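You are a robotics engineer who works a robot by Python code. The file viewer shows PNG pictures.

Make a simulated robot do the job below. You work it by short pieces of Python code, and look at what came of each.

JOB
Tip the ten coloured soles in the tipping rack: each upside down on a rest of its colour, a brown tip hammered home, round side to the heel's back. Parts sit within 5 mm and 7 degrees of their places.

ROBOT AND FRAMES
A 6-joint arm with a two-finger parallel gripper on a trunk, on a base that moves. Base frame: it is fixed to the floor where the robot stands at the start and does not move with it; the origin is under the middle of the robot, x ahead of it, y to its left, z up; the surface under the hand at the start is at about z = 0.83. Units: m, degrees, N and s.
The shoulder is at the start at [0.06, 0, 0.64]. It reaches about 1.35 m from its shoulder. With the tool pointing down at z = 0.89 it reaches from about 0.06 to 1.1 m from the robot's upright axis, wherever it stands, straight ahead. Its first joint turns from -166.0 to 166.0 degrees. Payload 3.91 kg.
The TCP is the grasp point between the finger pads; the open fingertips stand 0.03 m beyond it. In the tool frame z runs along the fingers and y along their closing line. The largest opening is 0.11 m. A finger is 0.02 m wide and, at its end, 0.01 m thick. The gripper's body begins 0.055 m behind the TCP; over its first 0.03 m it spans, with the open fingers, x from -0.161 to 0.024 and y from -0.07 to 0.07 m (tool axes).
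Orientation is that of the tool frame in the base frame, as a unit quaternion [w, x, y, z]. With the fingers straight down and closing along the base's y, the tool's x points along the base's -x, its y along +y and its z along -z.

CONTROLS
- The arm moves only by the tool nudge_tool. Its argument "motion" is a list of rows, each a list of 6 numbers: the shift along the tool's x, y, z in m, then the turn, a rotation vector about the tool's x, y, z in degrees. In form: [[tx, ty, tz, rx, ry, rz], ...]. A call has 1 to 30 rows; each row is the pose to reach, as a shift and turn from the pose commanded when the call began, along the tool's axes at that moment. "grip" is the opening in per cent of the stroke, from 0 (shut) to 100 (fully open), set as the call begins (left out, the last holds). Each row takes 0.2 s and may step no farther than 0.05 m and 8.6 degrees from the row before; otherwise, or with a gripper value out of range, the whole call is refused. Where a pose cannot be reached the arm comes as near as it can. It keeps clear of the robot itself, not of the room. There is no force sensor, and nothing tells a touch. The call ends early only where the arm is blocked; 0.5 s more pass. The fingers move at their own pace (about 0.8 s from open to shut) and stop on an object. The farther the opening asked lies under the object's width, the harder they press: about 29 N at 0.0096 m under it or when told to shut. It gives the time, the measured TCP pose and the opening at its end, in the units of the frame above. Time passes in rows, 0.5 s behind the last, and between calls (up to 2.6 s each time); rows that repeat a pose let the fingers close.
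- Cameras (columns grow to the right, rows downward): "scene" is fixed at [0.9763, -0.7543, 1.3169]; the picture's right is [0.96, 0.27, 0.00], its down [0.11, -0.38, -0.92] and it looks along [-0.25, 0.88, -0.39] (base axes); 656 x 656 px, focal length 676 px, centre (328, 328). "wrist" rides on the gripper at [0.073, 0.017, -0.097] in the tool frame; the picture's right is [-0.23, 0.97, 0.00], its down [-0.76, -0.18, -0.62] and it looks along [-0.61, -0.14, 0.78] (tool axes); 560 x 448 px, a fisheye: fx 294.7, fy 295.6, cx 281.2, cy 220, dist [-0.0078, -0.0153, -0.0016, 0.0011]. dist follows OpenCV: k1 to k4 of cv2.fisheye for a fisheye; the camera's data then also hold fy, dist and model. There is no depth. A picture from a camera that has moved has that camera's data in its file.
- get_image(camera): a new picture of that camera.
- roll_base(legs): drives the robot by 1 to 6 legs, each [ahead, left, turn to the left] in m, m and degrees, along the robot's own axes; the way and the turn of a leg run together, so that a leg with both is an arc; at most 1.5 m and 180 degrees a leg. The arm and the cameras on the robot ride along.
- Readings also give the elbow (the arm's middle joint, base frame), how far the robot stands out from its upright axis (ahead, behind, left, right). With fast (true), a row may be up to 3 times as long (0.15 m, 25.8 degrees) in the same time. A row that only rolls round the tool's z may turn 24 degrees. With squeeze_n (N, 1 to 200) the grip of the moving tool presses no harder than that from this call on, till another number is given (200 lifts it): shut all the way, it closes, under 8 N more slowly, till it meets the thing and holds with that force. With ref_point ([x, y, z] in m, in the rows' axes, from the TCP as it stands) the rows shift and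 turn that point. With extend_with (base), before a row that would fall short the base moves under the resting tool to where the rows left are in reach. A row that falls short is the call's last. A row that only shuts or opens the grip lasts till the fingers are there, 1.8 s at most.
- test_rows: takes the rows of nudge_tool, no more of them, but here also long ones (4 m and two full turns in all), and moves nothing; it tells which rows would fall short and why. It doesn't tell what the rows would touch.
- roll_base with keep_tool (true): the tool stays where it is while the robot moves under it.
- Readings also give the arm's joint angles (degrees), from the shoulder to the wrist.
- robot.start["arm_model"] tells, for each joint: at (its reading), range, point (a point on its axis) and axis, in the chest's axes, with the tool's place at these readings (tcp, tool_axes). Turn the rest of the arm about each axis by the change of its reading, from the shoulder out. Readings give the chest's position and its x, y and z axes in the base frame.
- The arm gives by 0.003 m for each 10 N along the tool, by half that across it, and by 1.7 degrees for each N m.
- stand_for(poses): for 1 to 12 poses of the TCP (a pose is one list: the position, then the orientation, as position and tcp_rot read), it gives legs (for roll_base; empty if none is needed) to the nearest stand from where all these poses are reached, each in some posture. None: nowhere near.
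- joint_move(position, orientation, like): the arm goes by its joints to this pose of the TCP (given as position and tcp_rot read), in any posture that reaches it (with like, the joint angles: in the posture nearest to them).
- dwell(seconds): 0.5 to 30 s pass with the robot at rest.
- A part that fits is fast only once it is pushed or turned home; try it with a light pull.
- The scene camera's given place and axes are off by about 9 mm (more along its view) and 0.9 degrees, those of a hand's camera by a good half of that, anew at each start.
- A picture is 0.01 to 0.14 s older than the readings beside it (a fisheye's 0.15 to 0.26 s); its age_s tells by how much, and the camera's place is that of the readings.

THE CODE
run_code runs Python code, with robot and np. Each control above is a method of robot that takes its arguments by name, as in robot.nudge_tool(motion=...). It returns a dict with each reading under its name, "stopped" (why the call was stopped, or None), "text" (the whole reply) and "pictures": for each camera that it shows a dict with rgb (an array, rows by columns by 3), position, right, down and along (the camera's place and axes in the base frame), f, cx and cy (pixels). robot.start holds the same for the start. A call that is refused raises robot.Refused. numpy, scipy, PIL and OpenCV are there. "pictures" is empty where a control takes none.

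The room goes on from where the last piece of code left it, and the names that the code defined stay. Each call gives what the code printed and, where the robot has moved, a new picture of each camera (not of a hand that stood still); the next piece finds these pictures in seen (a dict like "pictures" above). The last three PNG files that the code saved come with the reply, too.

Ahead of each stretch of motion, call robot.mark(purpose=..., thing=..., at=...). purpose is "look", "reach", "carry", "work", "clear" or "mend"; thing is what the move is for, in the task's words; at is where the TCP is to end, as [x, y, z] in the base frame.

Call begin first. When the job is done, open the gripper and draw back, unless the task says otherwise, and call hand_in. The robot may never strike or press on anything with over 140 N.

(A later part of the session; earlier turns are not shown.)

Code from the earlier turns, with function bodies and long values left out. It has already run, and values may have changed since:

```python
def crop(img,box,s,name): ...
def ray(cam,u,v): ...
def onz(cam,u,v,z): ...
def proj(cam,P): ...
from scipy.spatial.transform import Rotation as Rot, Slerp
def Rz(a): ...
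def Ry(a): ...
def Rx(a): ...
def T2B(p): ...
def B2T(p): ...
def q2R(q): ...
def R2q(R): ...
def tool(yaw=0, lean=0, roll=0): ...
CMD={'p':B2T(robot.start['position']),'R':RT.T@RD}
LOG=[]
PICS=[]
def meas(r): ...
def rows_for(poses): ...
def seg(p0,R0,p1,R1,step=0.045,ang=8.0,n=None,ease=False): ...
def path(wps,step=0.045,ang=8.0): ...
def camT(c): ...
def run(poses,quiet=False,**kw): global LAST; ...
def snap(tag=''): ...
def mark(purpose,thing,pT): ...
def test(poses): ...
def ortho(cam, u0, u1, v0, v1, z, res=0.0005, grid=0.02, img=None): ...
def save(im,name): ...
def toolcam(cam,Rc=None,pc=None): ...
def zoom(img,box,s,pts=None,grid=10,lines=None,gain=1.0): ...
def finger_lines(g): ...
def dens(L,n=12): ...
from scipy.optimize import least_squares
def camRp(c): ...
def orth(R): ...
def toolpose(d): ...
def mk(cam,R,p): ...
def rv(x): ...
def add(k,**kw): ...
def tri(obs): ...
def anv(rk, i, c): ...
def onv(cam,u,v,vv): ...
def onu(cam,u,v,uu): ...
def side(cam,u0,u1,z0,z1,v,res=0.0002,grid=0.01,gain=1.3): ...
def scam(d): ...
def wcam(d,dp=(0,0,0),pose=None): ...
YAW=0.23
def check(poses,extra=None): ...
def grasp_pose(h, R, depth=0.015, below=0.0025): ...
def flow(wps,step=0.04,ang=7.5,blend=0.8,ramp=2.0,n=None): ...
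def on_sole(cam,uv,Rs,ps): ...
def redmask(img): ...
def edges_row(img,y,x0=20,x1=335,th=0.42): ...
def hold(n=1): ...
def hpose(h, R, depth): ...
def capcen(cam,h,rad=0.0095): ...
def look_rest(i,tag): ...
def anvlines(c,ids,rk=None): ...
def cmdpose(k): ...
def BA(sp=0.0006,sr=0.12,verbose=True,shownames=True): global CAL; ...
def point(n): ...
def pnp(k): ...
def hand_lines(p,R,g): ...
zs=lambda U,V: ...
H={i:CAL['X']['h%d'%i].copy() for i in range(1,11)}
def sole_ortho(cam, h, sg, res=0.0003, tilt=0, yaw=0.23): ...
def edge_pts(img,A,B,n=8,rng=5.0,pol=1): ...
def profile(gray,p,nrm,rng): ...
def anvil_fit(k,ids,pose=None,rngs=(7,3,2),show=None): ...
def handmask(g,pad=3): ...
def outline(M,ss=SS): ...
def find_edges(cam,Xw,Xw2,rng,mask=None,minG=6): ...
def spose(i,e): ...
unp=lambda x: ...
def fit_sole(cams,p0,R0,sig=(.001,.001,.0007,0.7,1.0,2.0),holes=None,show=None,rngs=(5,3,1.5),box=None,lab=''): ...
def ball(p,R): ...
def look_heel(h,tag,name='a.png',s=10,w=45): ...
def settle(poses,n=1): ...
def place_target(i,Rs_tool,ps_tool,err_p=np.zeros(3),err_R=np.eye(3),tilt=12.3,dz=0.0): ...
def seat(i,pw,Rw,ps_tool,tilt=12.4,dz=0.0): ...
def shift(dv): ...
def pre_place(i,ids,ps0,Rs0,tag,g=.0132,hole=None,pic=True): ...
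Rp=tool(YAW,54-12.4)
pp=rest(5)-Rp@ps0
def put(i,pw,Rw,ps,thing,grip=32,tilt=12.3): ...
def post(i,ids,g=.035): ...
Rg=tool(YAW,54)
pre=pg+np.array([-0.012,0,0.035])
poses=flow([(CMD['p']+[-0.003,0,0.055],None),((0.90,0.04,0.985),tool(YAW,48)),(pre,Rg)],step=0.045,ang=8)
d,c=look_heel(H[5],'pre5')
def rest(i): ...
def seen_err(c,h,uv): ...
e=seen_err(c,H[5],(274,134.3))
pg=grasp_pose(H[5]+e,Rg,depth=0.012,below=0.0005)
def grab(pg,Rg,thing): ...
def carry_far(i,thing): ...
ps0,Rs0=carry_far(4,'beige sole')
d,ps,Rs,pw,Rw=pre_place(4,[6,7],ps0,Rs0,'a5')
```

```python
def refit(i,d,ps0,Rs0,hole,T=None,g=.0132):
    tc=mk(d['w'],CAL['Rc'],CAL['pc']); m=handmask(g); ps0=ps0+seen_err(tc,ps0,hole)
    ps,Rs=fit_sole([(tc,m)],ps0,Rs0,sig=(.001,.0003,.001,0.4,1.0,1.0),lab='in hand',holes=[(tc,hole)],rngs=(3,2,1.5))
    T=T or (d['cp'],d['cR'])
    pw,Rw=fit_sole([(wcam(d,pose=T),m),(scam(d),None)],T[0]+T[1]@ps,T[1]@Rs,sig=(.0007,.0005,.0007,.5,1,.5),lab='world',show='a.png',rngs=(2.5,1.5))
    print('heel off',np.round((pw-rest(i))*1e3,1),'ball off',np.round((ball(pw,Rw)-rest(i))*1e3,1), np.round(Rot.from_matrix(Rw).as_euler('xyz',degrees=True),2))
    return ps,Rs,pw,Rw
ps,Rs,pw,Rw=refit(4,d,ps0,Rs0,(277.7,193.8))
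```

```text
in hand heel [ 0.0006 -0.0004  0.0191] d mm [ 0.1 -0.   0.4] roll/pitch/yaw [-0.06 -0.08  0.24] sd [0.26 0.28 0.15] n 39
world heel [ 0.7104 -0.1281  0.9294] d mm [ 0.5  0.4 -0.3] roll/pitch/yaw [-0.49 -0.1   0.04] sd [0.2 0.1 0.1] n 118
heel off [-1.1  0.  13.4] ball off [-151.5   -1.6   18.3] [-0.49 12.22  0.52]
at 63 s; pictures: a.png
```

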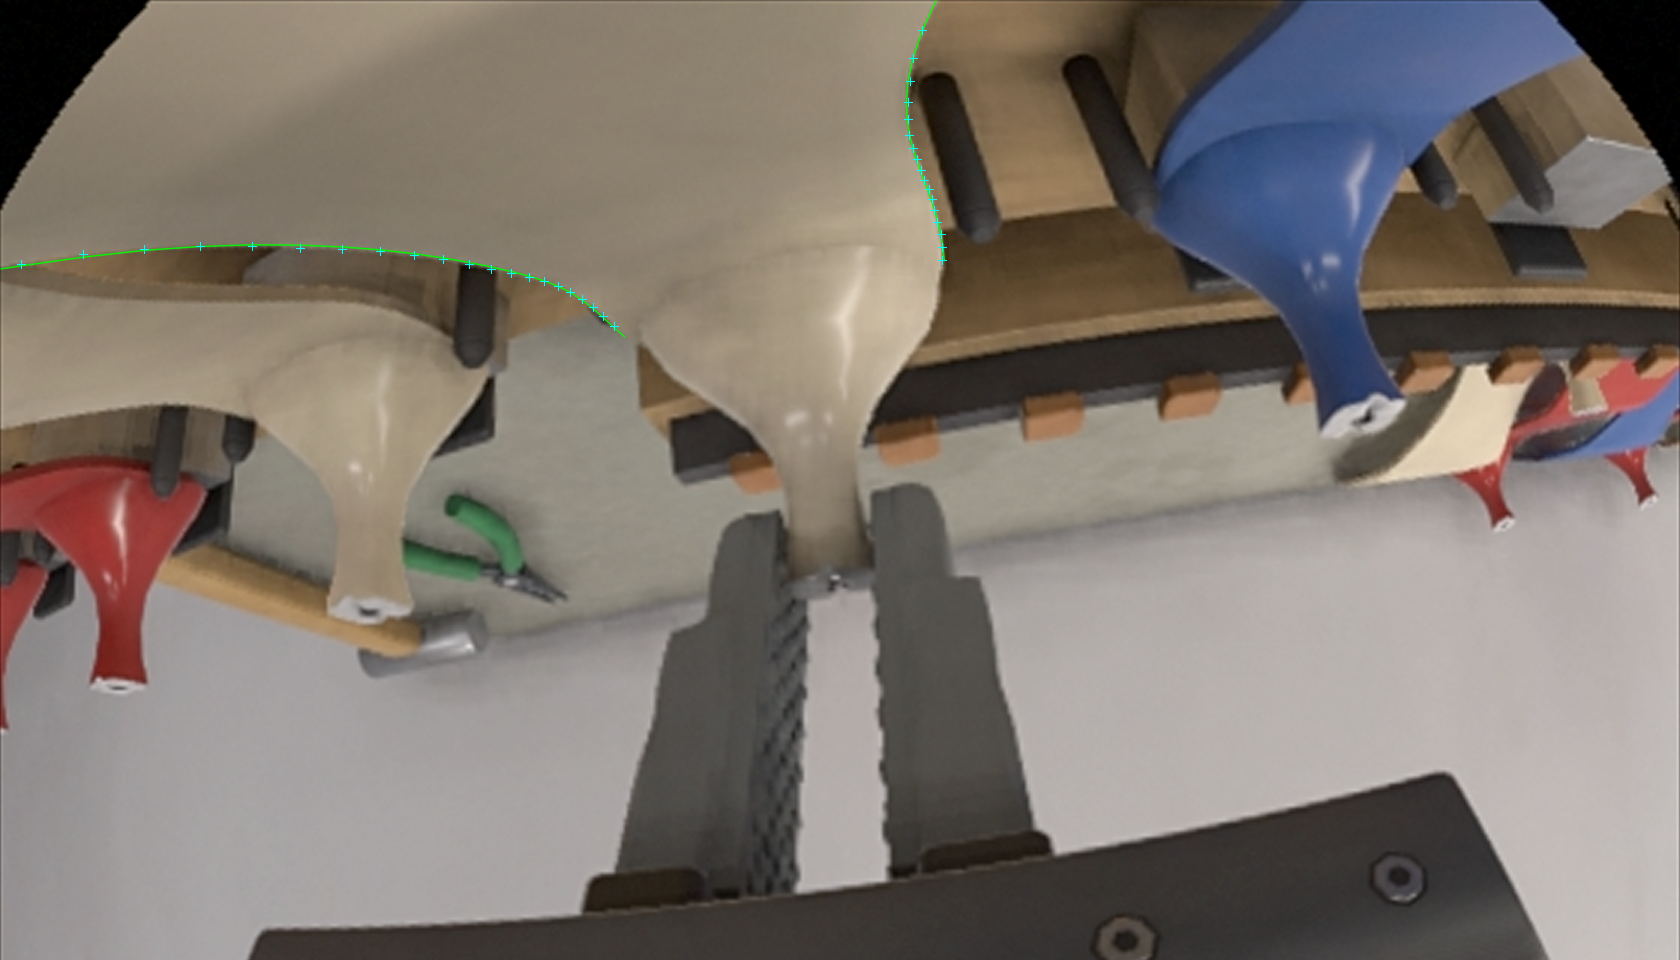

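```python
put(4,pw,Rw,ps,'beige sole')
d=post(4,None); os_=side(scam(d),0.46,0.80,0.82,1.0,rest(4)[1],res=0.0003,grid=0.02,gain=1.5); save(os_,'c.png')
Rg=tool(YAW,-11); pg=hpose(H[6],Rg,0.014); pre=pg-Rg[:,2]*0.04
poses=flow([(CMD['p']+[-0.003,0,0.055],None),((0.80,0.05,0.985),tool(YAW,8)),(pre+[0,0,0.02],Rg),(pre,Rg),(pg,Rg,2.5)],step=0.045,ang=8,blend=0.6)
check(poses); test(poses)
mark('reach','beige sole',pg)
r=run(poses)
d,c=look_heel(H[6],'pre6')
```

```text
t 64.0 n 3 p [ 0.6991 -0.1286  0.9313] err mm [ 0.1 -0.5  0.2] rot [ 0.15 -0.09  0.32] g 0.0134 j [4.0, -5.8, 0.0, 116.3, 18.4, 29.8, -26.2] STOP None
t 64.5 n 1 p [ 0.699  -0.1287  0.9311] err mm [ 0.  -0.5 -0. ] rot [ 0.14  0.02 -0.29] g 0.0353 j [3.9, -5.8, 0.0, 116.4, 17.7, 29.7, -25.1] STOP None
placed heel [ 0.7112 -0.1286  0.9157] d mm [-0.3 -0.5 -0.3] roll/pitch/yaw [-0.12 -0.04  0.16] sd [0.19 0.09 0.1 ] n 116
heel off [-0.4 -0.5 -0.3] ball off [-150.7   -1.6    4.8] [-0.09 12.26  0.39]
rows 14 hand max u 1.027  min z 0.917
every row is in reach
t 68.2 n 14 p [0.8455 0.1559 0.8874] err mm [1.  0.8 0.4] rot [-0.11  0.06 -0.  ] g 0.0353 j [-20.8, 24.8, 0.0, 76.9, 2.1, 88.8, 11.0] STOP None
pic 27 pred [278.8964 199.4686] cam-cmd [0.6 0.5 0.5]
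at 68 s; pictures: scene, wrist, b.png, c.png, a.png
```

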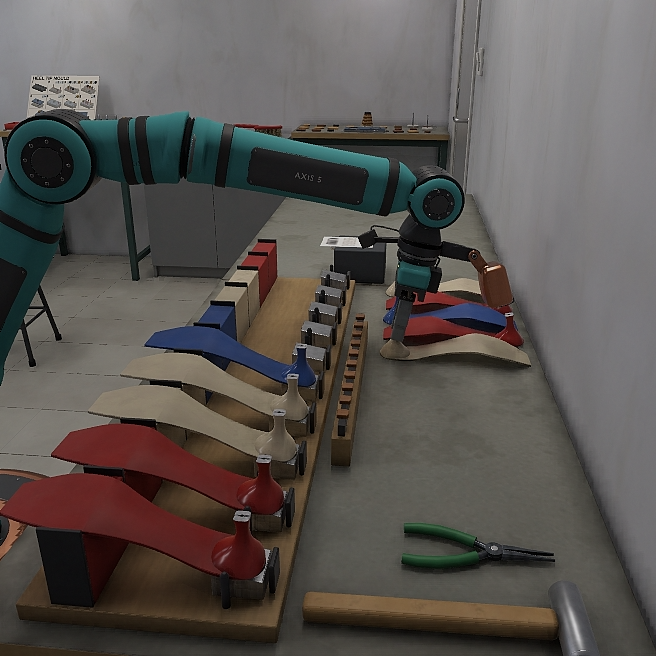

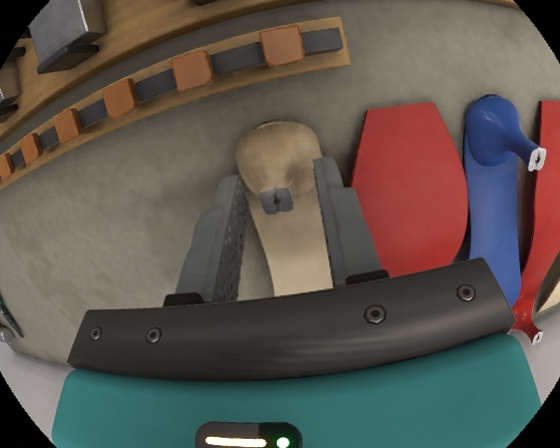

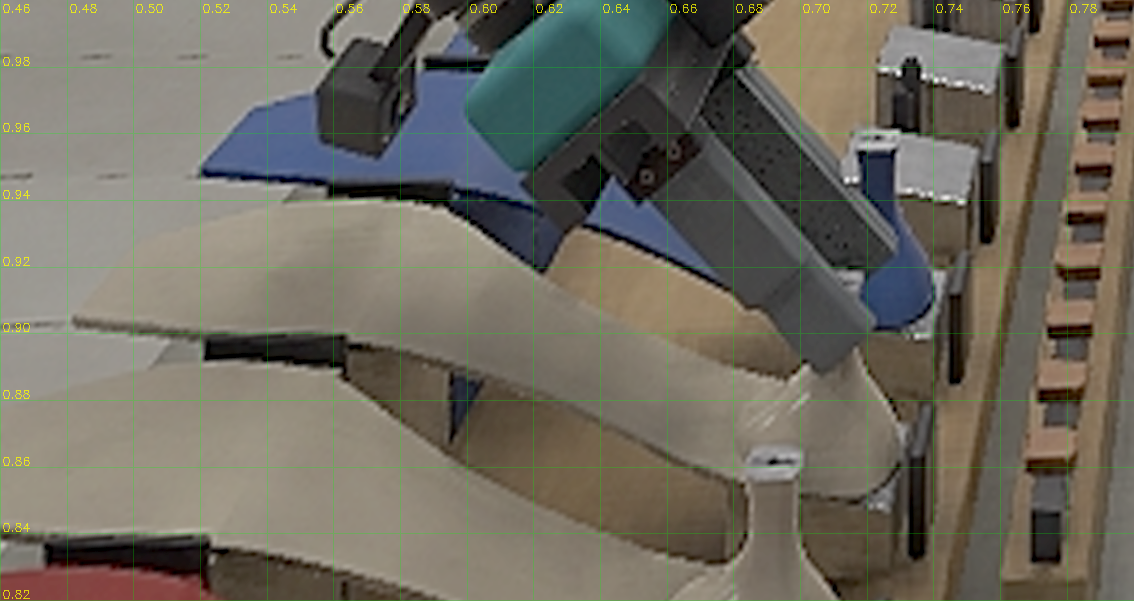

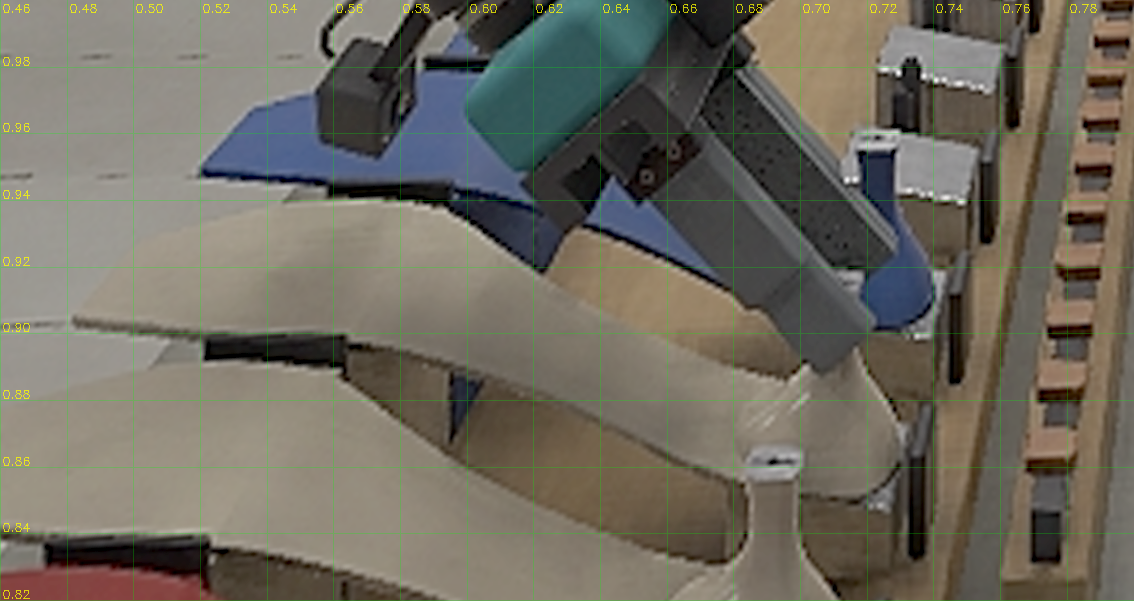

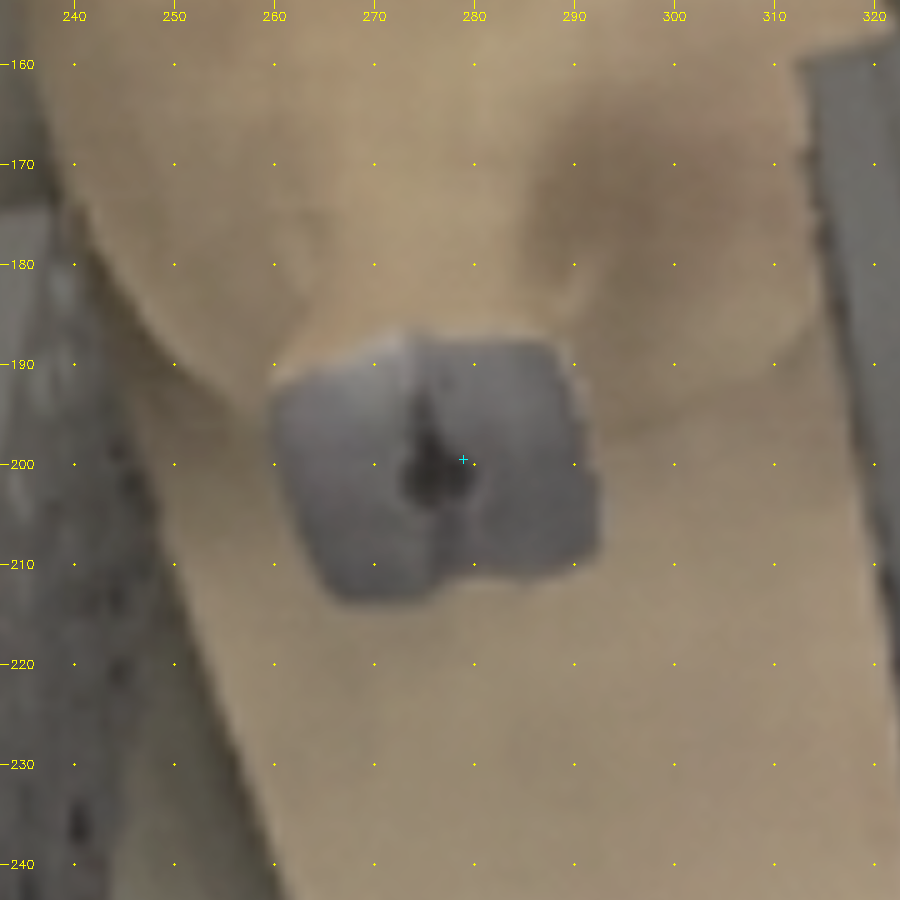

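```python
r=run(hold(1),grip=0); assert 0.012<r['grip_width']<0.014
def carry_turn(i,thing,y0,sg,lean_p):
    p0=CMD['p'].copy(); R0=CMD['R'].copy(); Rp=tool(YAW+y0+sg*180,lean_p); pp=hpose(rest(i),Rp,0.014)
    l0=-11 if y0==0 else 11
    f=lambda t:np.r_[(p0+(pp-p0)*t)[:2],1.022]
    poses=flow([(p0+[0,0,0.085],R0,1.3),(f(.2),tool(YAW+y0+sg*50,l0*0.4+lean_p*0.6)),(f(.75),tool(YAW+y0+sg*130,lean_p)),(pp+[-0.001,0,0.078],Rp),(pp+[-0.0005,0,0.016],Rp,1.5)],step=0.045,ang=13,blend=0.6)
    check(poses); mark('carry',thing,pp); run(settle(poses,2),fast=True)
    return np.array([0,0,.016]),R0.T@Rz(YAW+180)
ps0,Rs0=carry_turn(7,'beige sole',0,1,1.6)
d,ps,Rs,pw,Rw=pre_place(7,[6,8,9,10],ps0,Rs0,'a6')
```

```text
t 69.0 n 1 p [0.8443 0.155  0.8857] err mm [-0.2 -0.1 -1.3] rot [-0.09  0.29 -0.01] g 0.0132 j [-20.7, 24.8, 0.0, 77.0, 2.0, 88.9, 11.0] STOP None
rows 21 hand max u 1.022  min z 0.926
t 74.0 n 23 p [0.7107 0.1479 0.9461] err mm [ 0.3  0.1 -1.9] rot [-0.   -0.22 -0.18] g 0.0132 j [-22.9, 7.8, 0.0, 94.0, 0.3, 79.3, -166.7] STOP None
in hand heel [-0.0001 -0.0002  0.0161] d mm [-0.1  0.2 -0.1] roll/pitch/yaw [ 0.22 -0.06  0.56] sd [0.51 1.   0.4 ] n 4
28 a6 72 true-cmd rot [ 0.08  0.22 -0.37] mm [0.5 0.5 0.2] sd [0.06 0.25 0.06] [0.4 0.2 0.2] med 0.13
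world heel [0.7096 0.1486 0.9316] d mm [-0.5  0.  -0.6] roll/pitch/yaw [ 0.29 -0.08  0.09] sd [0.22 0.22 0.28] n 88
heel off [-0.8  0.7 15.6] ball off [-151.2   -0.3   21.7] [ 0.73 12.67  0.54]
at 74 s; pictures: scene, wrist, a.png, b.png
```

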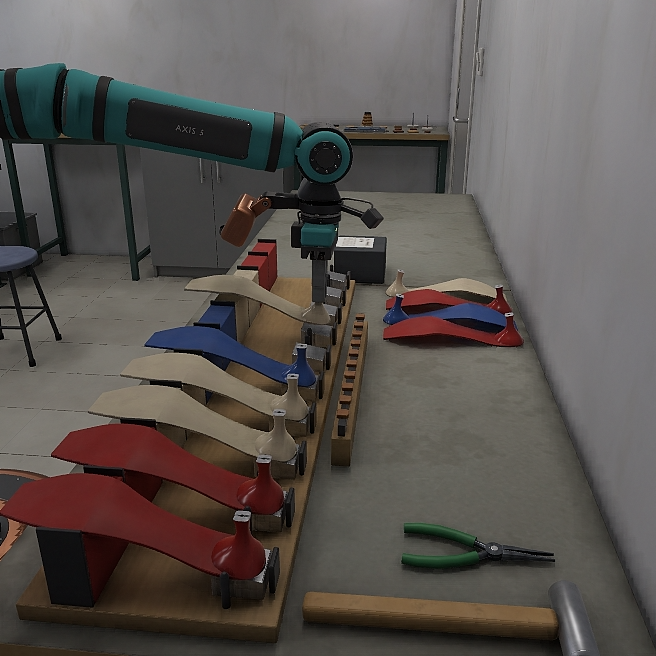

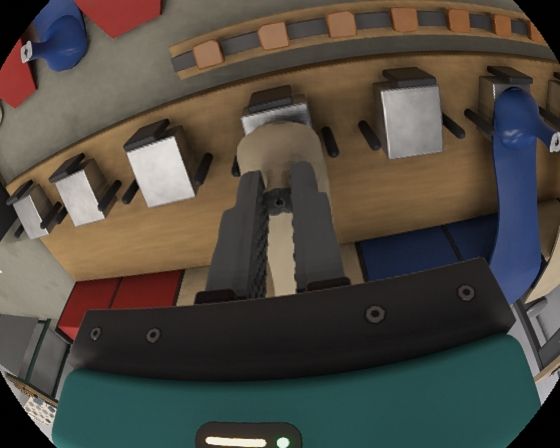

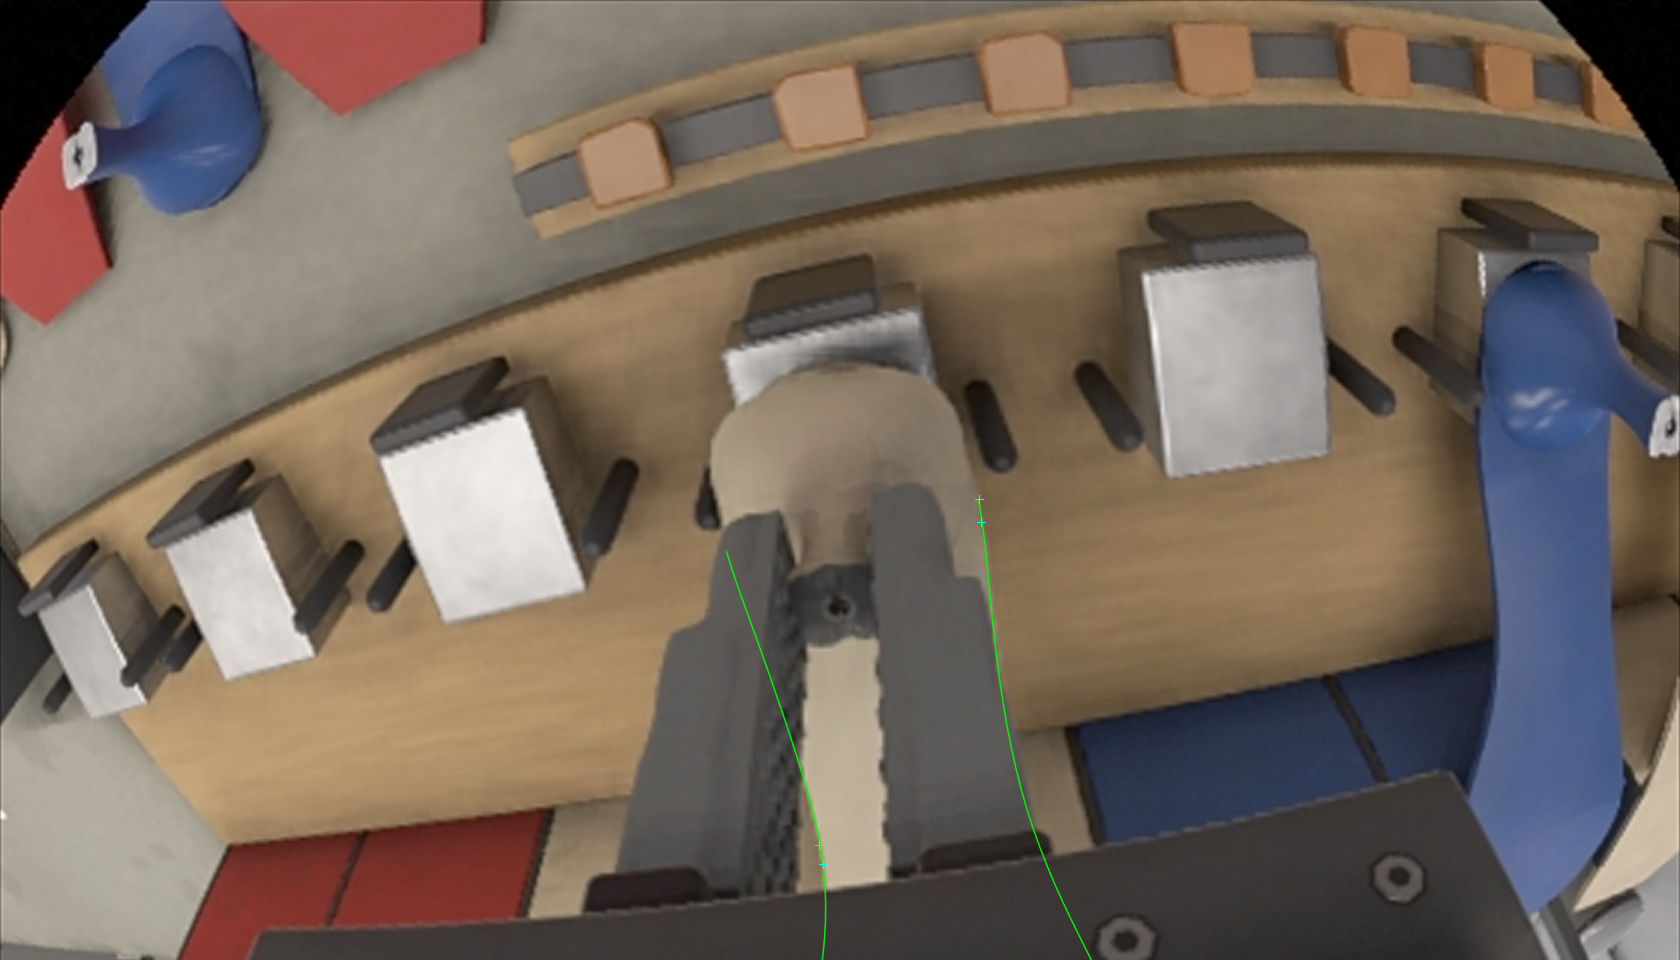

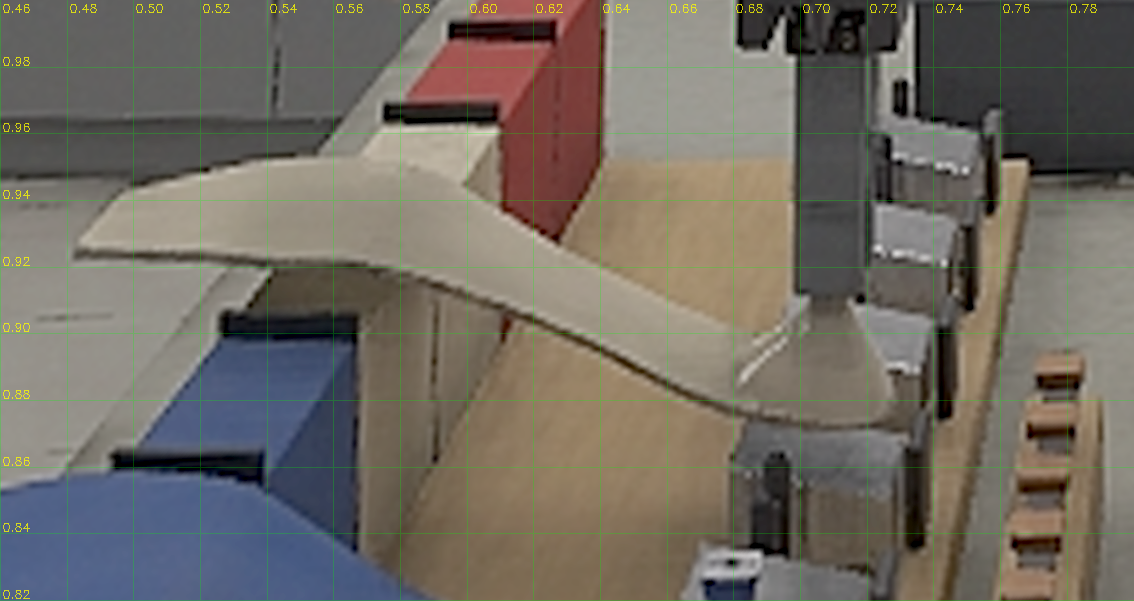

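```python
put(7,pw+[-0.0004,0,0.0005],Rz(-0.2)@Rw,ps,'beige sole')
d=post(7,[6,8,9,10])
def reach_near(i,y0,thing,via):
    Rg=tool(YAW+y0,-11 if y0==0 else 11); pg=hpose(H[i],Rg,0.014); pre=pg-Rg[:,2]*0.04
    poses=flow([(CMD['p']+[-0.002,0,0.05],None)]+via+[(pre+[0,0,0.025],Rg),(pre,Rg),(pg,Rg,2.5)],step=0.045,ang=8,blend=0.6)
    check(poses); t=robot.test_rows(motion=rows_for(poses)); assert 'every row' in t['text'],t['text']
    mark('reach',thing,pg); run(poses); return look_heel(H[i],'pre%d'%i)
d,c=reach_near(8,180,'blue sole',[])
```

```text
t 74.9 n 3 p [0.7113 0.1468 0.9302] err mm [-0.2 -0.3 -1.7] rot [-0.    0.15 -0.07] g 0.0132 j [-22.8, 8.0, 0.0, 95.4, 0.3, 77.7, -166.8] STOP None
t 75.4 n 1 p [0.712  0.1475 0.9305] err mm [ 0.5  0.4 -1.4] rot [-0.    0.15 -0.07] g 0.0351 j [-22.9, 8.0, 0.0, 95.4, 0.3, 77.8, -166.7] STOP None
29 rel7 71 true-cmd rot [0.03 0.33 0.26] mm [-0.2  0.3 -0.4] sd [0.07 0.3  0.06] [0.5 0.2 0.2] med 0.16
placed heel [0.7098 0.1471 0.9155] d mm [-0.5 -0.7 -0.6] roll/pitch/yaw [0.15 0.06 0.61] sd [0.26 0.3  0.5 ] n 90
heel off [-0.6 -0.7 -0.5] ball off [-150.9   -2.8    4.8] [ 0.28 12.36  0.85]
rows 11 hand max u 0.967  min z 0.931
t 78.1 n 11 p [0.8448 0.3025 0.886 ] err mm [ 0.6 -1.2 -0.9] rot [-0.25 -0.15 -0.1 ] g 0.0351 j [-30.2, 29.1, 0.0, 70.2, 3.6, 90.7, -159.5] STOP None
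pic 30 pred [278.8964 199.4686] cam-cmd [1.8 1.8 0.5]
at 78 s; pictures: scene, wrist, b.png, a.png
```

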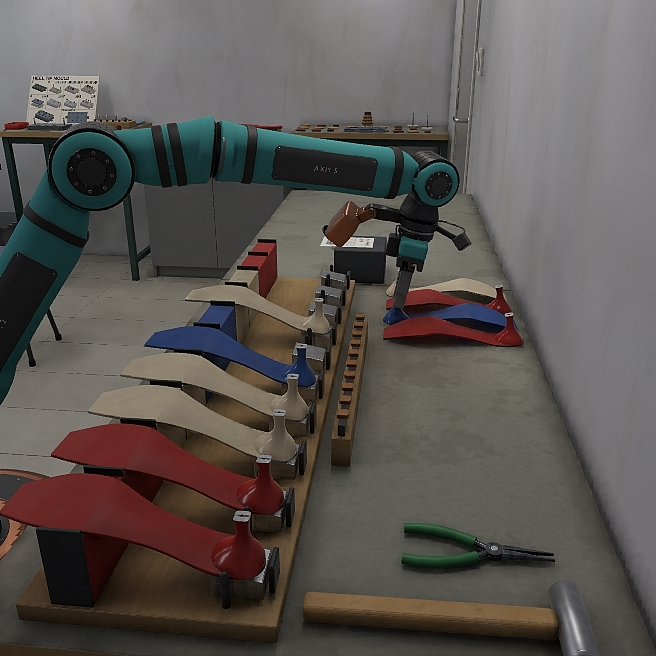

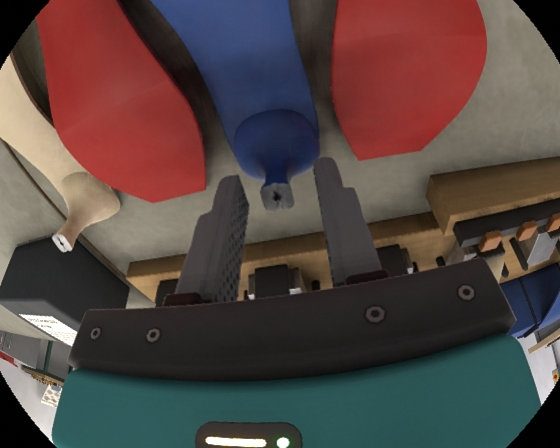

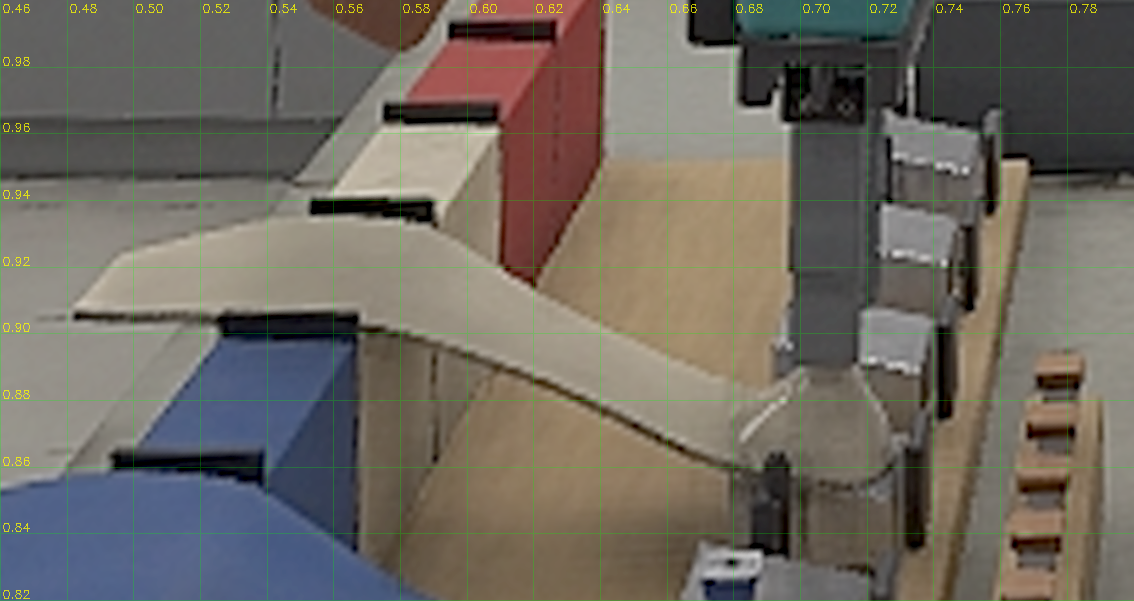

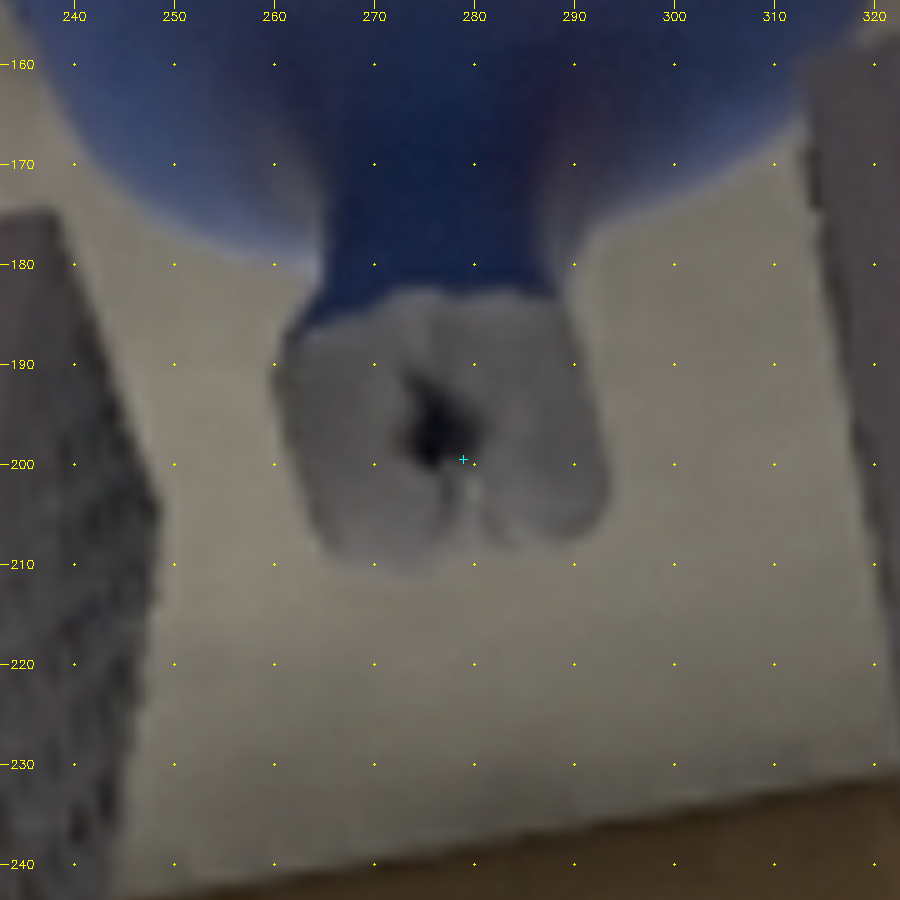

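```python
r=run(hold(1),grip=0); assert 0.012<r['grip_width']<0.014
ps0,Rs0=carry_turn(6,'blue sole',180,-1,-1.4)
d,ps,Rs,pw,Rw=pre_place(6,[8,9],ps0+[0.0008,0,0.0005],Rs0,'a8')
```

```text
t 78.6 n 1 p [0.8425 0.3014 0.8848] err mm [-1.7 -2.2 -2.1] rot [-0.36 -0.03 -0.09] g 0.0129 j [-30.2, 29.0, 0.0, 70.3, 3.6, 90.7, -159.5] STOP None
rows 21 hand max u 0.961  min z 0.940
t 83.4 n 23 p [0.7092 0.053  0.9502] err mm [-1.4 -2.9  2.2] rot [ 0.09 -0.37 -0.05] g 0.0129 j [-14.8, 6.0, 0.0, 95.8, 0.2, 79.1, 5.1] STOP None
in hand heel [ 0.0013 -0.0001  0.0158] d mm [-0.6 -0.1  0.6] roll/pitch/yaw [-1.04 -0.03  0.02] sd [0.55 0.78 0.17] n 34
31 a8 18 true-cmd rot [-0.03  0.07  0.19] mm [-1.4 -1.5  0.8] sd [0.29 0.3  0.44] [1.5 1.3 2.1] med 0.13
world heel [0.7075 0.0518 0.9352] d mm [-0.5 -2.4  1.9] roll/pitch/yaw [ 2.87 -1.24 -0.22] sd [0.34 0.18 0.17] n 99
heel off [-3.2 -4.  19.2] ball off [-153.7   -3.7   21.4] [ 1.76 11.2   0.2 ]
at 83 s; pictures: scene, wrist, a.png, b.png
```

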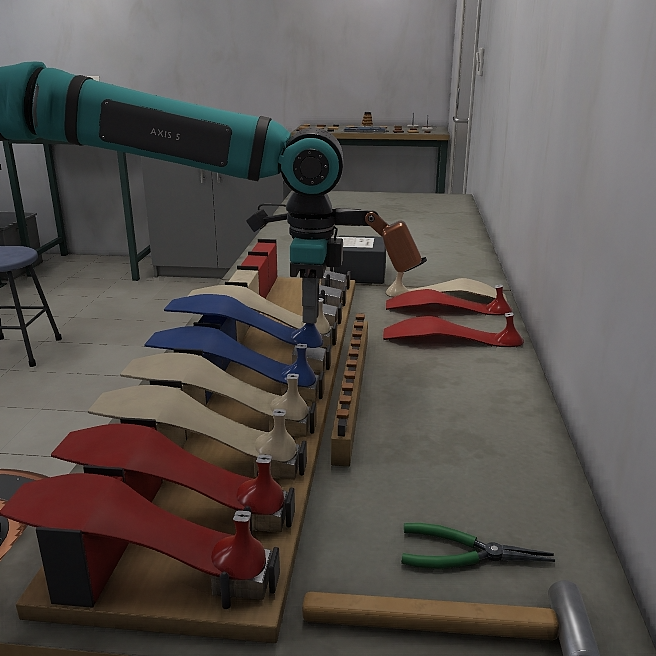

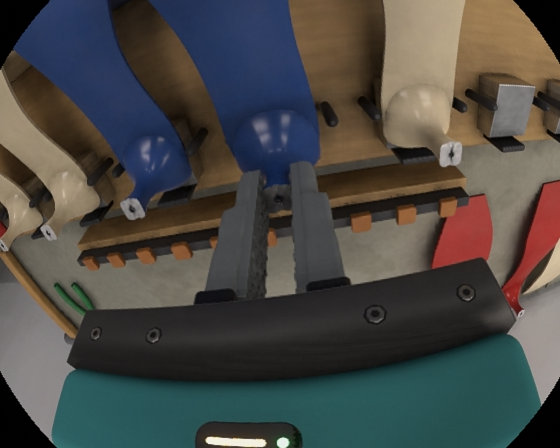

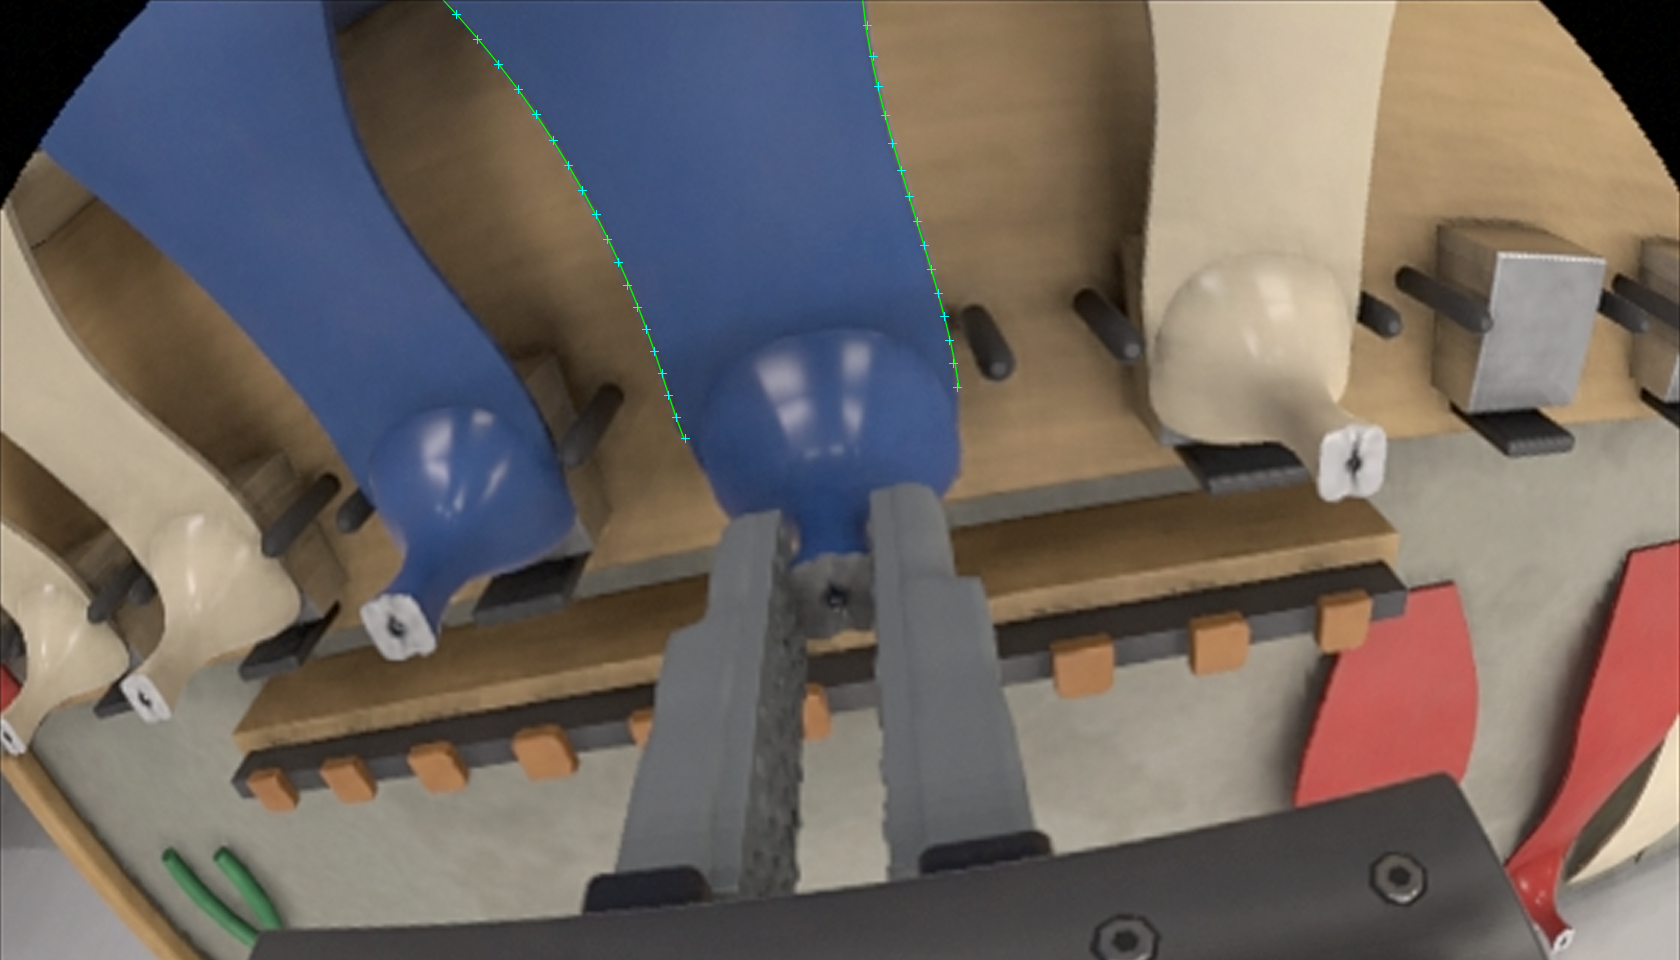

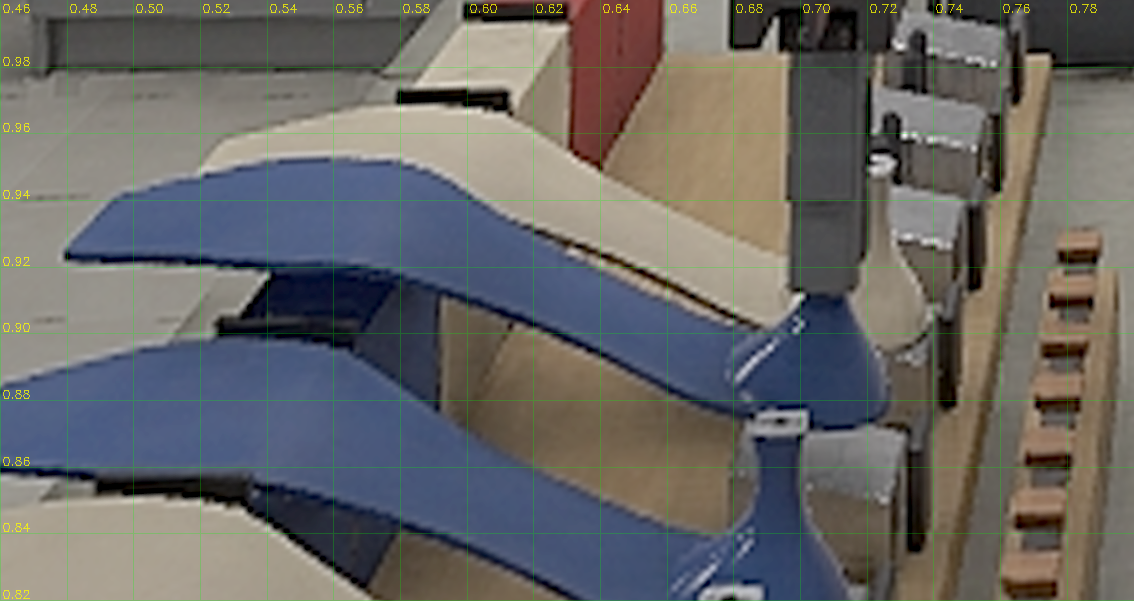

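```python
TP={}
for k,ids in((17,[4,5,6]),(18,[4,5,6]),(28,[6,8,9,10]),(29,[6,8,9,10]),(14,[3,4,5])): TP[k]=anvil_fit(k,ids)
CW={k:wcam(PICS[k],pose=TP[k]) for k in TP}
rk=CAL['rk']
def rackpt(i,du,dv,z):
    q=Rz(rk[2])@np.array([du,(i-5.5)*rk[3]+dv,0]); return np.array([rk[0]+q[0],rk[1]+q[1],z])
ob=[(17,3,1,(327,121.3)),(17,4,-1,(373,113.5)),(17,4,1,(462.5,104)),(28,7,-1,(333.5,153.5)),(28,6,1,(375.5,146.5)),(28,6,-1,(461,135)),(28,8,-1,(197.5,182)),(28,8,1,(126,200))]
s=least_squares(lambda x:np.concatenate([proj(CW[k],rackpt(i,x[0],sg*x[1],x[2]))[0]-uv for k,i,sg,uv in ob]),[-.008,.0325,.877]); PIN=s.x; print(PIN,np.round(s.fun,1))
pts=[(rackpt(6,PIN[0],PIN[1],PIN[2]),(332.5,122.5)),(rackpt(7,PIN[0],-PIN[1],PIN[2]),(376.3,117)),(rackpt(7,PIN[0],PIN[1],PIN[2]),(463.5,108.5)),(rackpt(5,PIN[0],PIN[1],PIN[2]),(189.5,152)),(rackpt(5,PIN[0],-PIN[1],PIN[2]),(114.5,174)),
 (np.array([0.7098,0.1471,0.9157]),(451.3,154)),(np.array([0.7083,-0.0357,0.916]),(132,208.8)),(anv(rk,8,'a'),(499.3,84)),(anv(rk,8,'b'),(534.7,86)),(anv(rk,8,'c'),(525,134)),(anv(rk,8,'d'),(490,136))]
def pnp2(k,pts):
    X=np.array([a for a,b in pts]); U=np.array([b for a,b in pts]); p,R=cmdpose(k)
    f=lambda e:np.r_[(proj(wcam(PICS[k],pose=(p+e[3:],rv(e[:3])@R)),X)-U).ravel()/.5,e[:3]/.3,e[3:]/.004]
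    s=least_squares(f,np.zeros(6),x_scale='jac',loss='soft_l1'); print(k,'rot',np.round(s.x[:3],2),'mm',np.round(s.x[3:]*1e3,1),'res',np.round(s.fun[:-6]*.5,1)); return p+s.x[3:],rv(s.x[:3])@R
T=pnp2(31,pts)
ps,Rs,pw,Rw=refit(6,d,ps0,Rs0,(278.3,198.7),T=T)
for t in LOG: print(t['t'],np.round((t['p']-t['cp'])*1e3,1),end=' | ')
```

```text
17 a2 36 true-cmd rot [-0.18  0.11 -0.62] mm [2.7 0.2 0.1] sd [0.26 0.27 0.12] [0.5 0.2 1.2] med 0.11
18 rel2 36 true-cmd rot [-0.38  0.03 -0.04] mm [ 1.6  0.8 -0.1] sd [0.39 0.31 0.14] [0.6 0.2 1.7] med 0.12
28 a6 72 true-cmd rot [ 0.08  0.22 -0.37] mm [0.5 0.5 0.2] sd [0.06 0.25 0.06] [0.4 0.2 0.2] med 0.13
29 rel7 71 true-cmd rot [0.03 0.33 0.26] mm [-0.2  0.3 -0.4] sd [0.07 0.3  0.06] [0.5 0.2 0.2] med 0.16
14 rel4 54 true-cmd rot [0.09 0.24 0.29] mm [1.7 0.1 1.2] sd [0.18 0.26 0.14] [0.9 0.4 1.1] med 0.09
[-0.0076  0.0318  0.8766] [ 0.1 -0.6  0.2 -0.2  0.6 -0.3 -0.3 -0.2  0.6 -0.3 -0.2 -0.1 -0.1 -0.4 -0.8  0.3]
31 rot [0.07 0.23 0.48] mm [-0.3 -3.   1.2] res [-0.2 -0.1  0.8 -0.9  0.5 -0.2 -0.1  0.4 -0.1  0.5 -0.7  0.5  0.5 -0.5  0.2 -0.6  1.  -0.3 -0.8  0.2 -0.8  0.7]
in hand heel [ 0.0007 -0.0002  0.0157] d mm [-0.5  0.1  0.4] roll/pitch/yaw [-1.05 -0.42 -0.02] sd [0.2  0.54 0.15] n 33
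world heel [0.7086 0.0505 0.9356] d mm [-1.1 -2.2  1.8] roll/pitch/yaw [ 2.69 -0.86 -0.18] sd [0.33 0.17 0.18] n 102
heel off [-2.2 -5.4 19.6] ball off [-152.6   -5.9   22.3] [ 1.66 11.35  0.52]
3.0 [-1.9 -3.5  0.8] | 4.5 [ 0.1 -3.1  0.6] | 7.9 [-2.   1.5  0.7] | 9.1 [-1.3  0.2 -1.4] | 10.3 [-1.4 -0.2 -1. ] | 11.8 [-1.9  2.6 -1.2] | 15.6 [-3.4 -0.3  0.5] | 17.4 [-1.   0.7  0.7] | 18.0 [-2.5  0.3 -0.4] | 22.2 [-2.8  1.2  0.4] | 23.7 [ 0.5  1.7 -1.2] | 24.3 [ 0.6  2.  -1.4] | 25.8 [-0.4 -1.9 -0.7] | 29.8 [-0.2 -0.8 -0.2] | 30.6 [-0.7 -0.9  1.3] | 32.1 [ 0.5  0.6 -1. ] | 35.1 [ 1.4 -0.  -1.8] | 36.2 [ 0.5 -0.6  0.1] | 36.7 [-0.8 -0.4 -0.9] | 41.5 [ 1.8  0.1 -1.8] | 42.5 [ 3.  -1.1 -1.3] | 43.0 [ 2.8 -0.6 -1.6] | 46.2 [2.5 2.  0.7] | 47.2 [-1.7  0.8  0. ] | 47.8 [-2.   2.3 -0.3] | 49.4 [-1.2 -0.6 -2.9] | 52.0 [ 0.  -0.  -0.6] | 52.8 [-0.5  0.3  0.4] | 53.4 [-0.4 -0.4  0.2] | 57.3 [-2.1 -1.1 -1.6] | 58.4 [ 0.1 -1.6 -0.3] | 58.9 [ 0.2 -1.2 -0.1] | 63.1 [ 0.1  0.1 -1.2] | 64.0 [ 0.1 -0.5  0.2] | 64.5 [ 0.  -0.5 -0. ] | 68.2 [1.  0.8 0.4] | 69.0 [-0.2 -0.1 -1.3] | 74.0 [ 0.3  0.1 -1.9] | 74.9 [-0.2 -0.3 -1.7] | 75.4 [ 0.5  0.4 -1.4] | 78.1 [ 0.6 -1.2 -0.9] | 78.6 [-1.7 -2.2 -2.1] | 83.4 [-1.4 -2.9  2.2] |
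at 83 s; pictures: a.png
```

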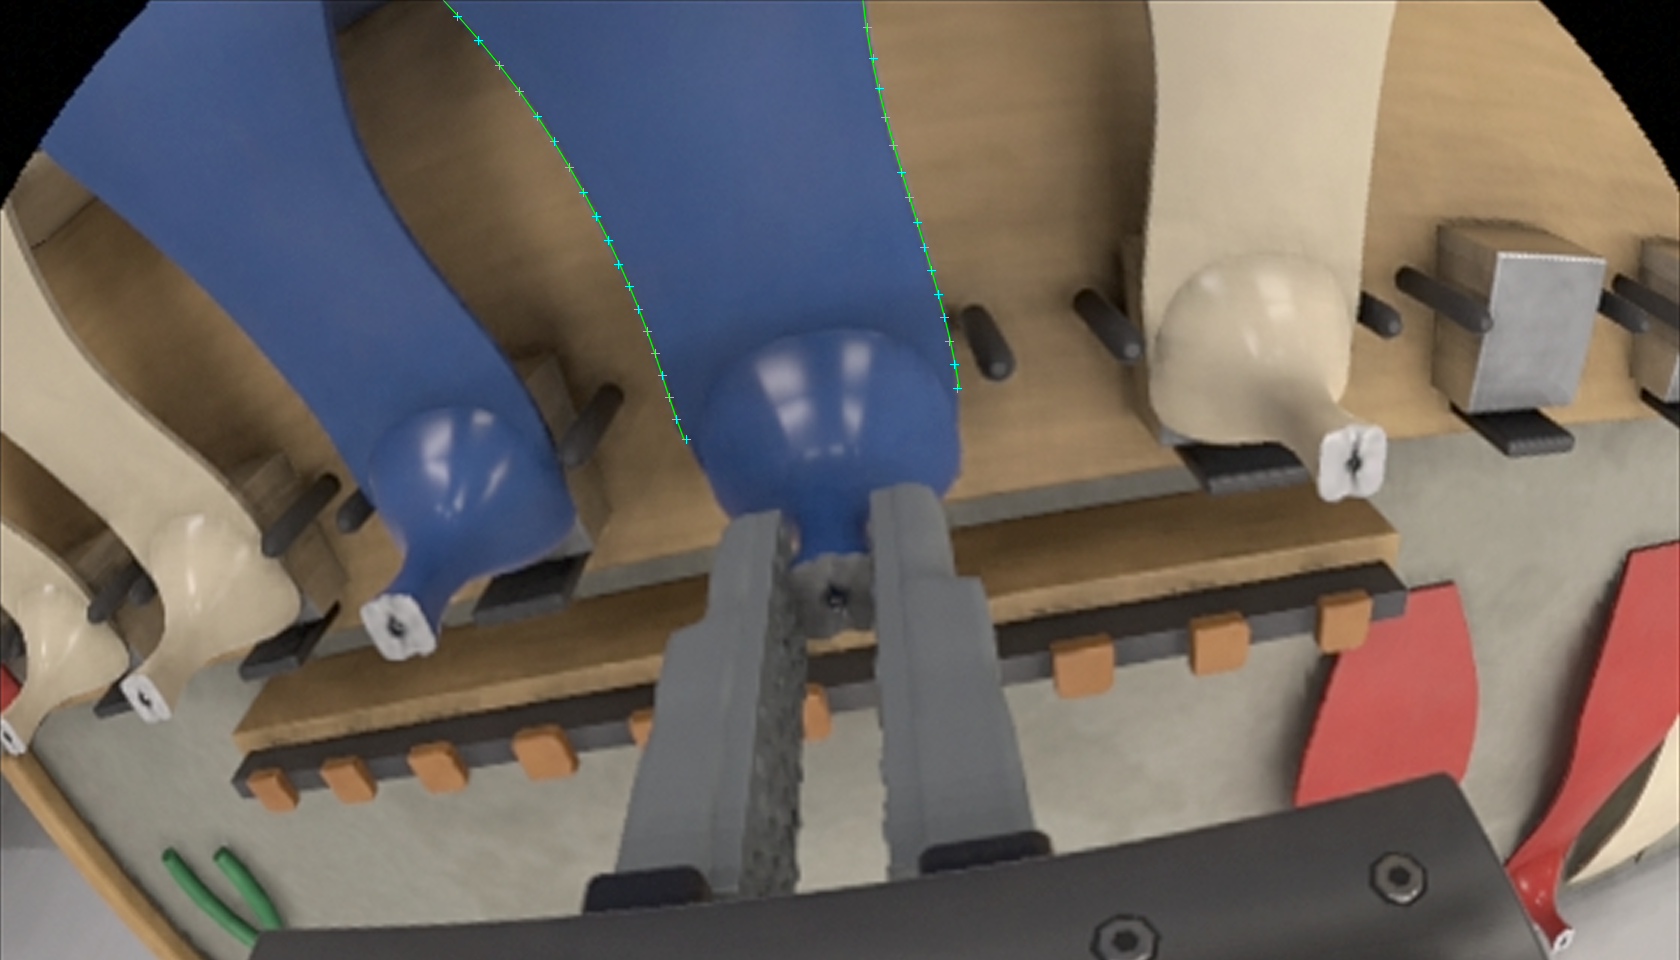

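```python
pw=T[0]+T[1]@ps; Rw=T[1]@Rs; print(pw-rest(6),Rot.from_matrix(Rw).as_euler('xyz',degrees=True),ball(pw,Rw)-rest(6))
def put(i,pw,Rw,ps,thing,grip=32,tilt=12.3):
    pp,Rp=seat(i,pw,Rw,ps,tilt=tilt)
    mark('carry',thing,pp)
    run([(pp+[0,0,0.013],Rp),(pp+[0,0,0.007],Rp),(pp+[0,0,0.002],Rp),(pp,Rp)])
    mark('clear',thing,pp+[0,0,0.05])
    run(hold(1),grip=grip)
put(6,pw+[0,-0.0005,0],Rw,ps,'blue sole')
d=post(6,None)
save(zoom(d['w']['rgb'],(100,0,480,260),4),'c.png')
def reach_far(i,thing):
    Rg=tool(YAW,54); pg=grasp_pose(H[i],Rg,depth=0.012,below=0.0005); pre=pg+np.array([-0.012,0,0.035]); p0=CMD['p'].copy()
    l0=np.degrees(np.arctan2(CMD['R'][0,2],-CMD['R'][2,2]))
    poses=flow([(p0+[-0.002,0,0.055],None),((0.87,p0[1]+0.6*(pg[1]-p0[1]),0.995),tool(YAW,l0+0.65*(54-l0))),(pre,Rg),(pg,Rg,2.5)],step=0.045,ang=8,blend=0.6)
    check(poses); t=robot.test_rows(motion=rows_for(poses)); assert 'every row' in t['text'],t['text']
    mark('reach',thing,pg); run(settle(poses)); return look_heel(H[i],'pre%d'%i)
d,c=reach_far(7,'red sole')
```

```text
[-0.0016 -0.0032  0.0176] [-0.9872 12.2104  0.7136] [-0.1519 -0.0055  0.0225]
t 84.9 n 4 p [0.711  0.0574 0.9314] err mm [-1.3 -2.2  1. ] rot [0.02 0.12 0.07] g 0.0129 j [-15.3, 6.7, 0.0, 97.0, 0.1, 77.6, 6.2] STOP None
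t 85.5 n 1 p [0.7115 0.0584 0.9301] err mm [-0.7 -1.1 -0.3] rot [-0.1   0.13 -0.04] g 0.035 j [-15.3, 6.7, 0.0, 97.1, 0.1, 77.5, 6.2] STOP None
placed heel [0.7091 0.056  0.9152] d mm [-1.5  0.2 -1.2] roll/pitch/yaw [ 2.48 -0.43 -0.38] sd [0.35 0.21 0.2 ] n 98
heel off [-1.7  0.2 -0.8] ball off [-152.1    1.7    3.2] [ 2.4  11.88 -0.16]
rows 14 hand max u 1.050  min z 0.870
t 89.6 n 15 p [1.0146 0.2301 0.8805] err mm [-0.9 -0.6 -0.4] rot [ 0.09  0.14 -0.13] g 0.035 j [-26.2, 25.0, 0.0, 85.9, -40.6, 20.7, 48.7] STOP None
pic 33 pred [279.1001 198.0616] cam-cmd [-1.2 -0.6 -0.9]
at 90 s; pictures: scene, wrist, b.png, c.png, a.png
```

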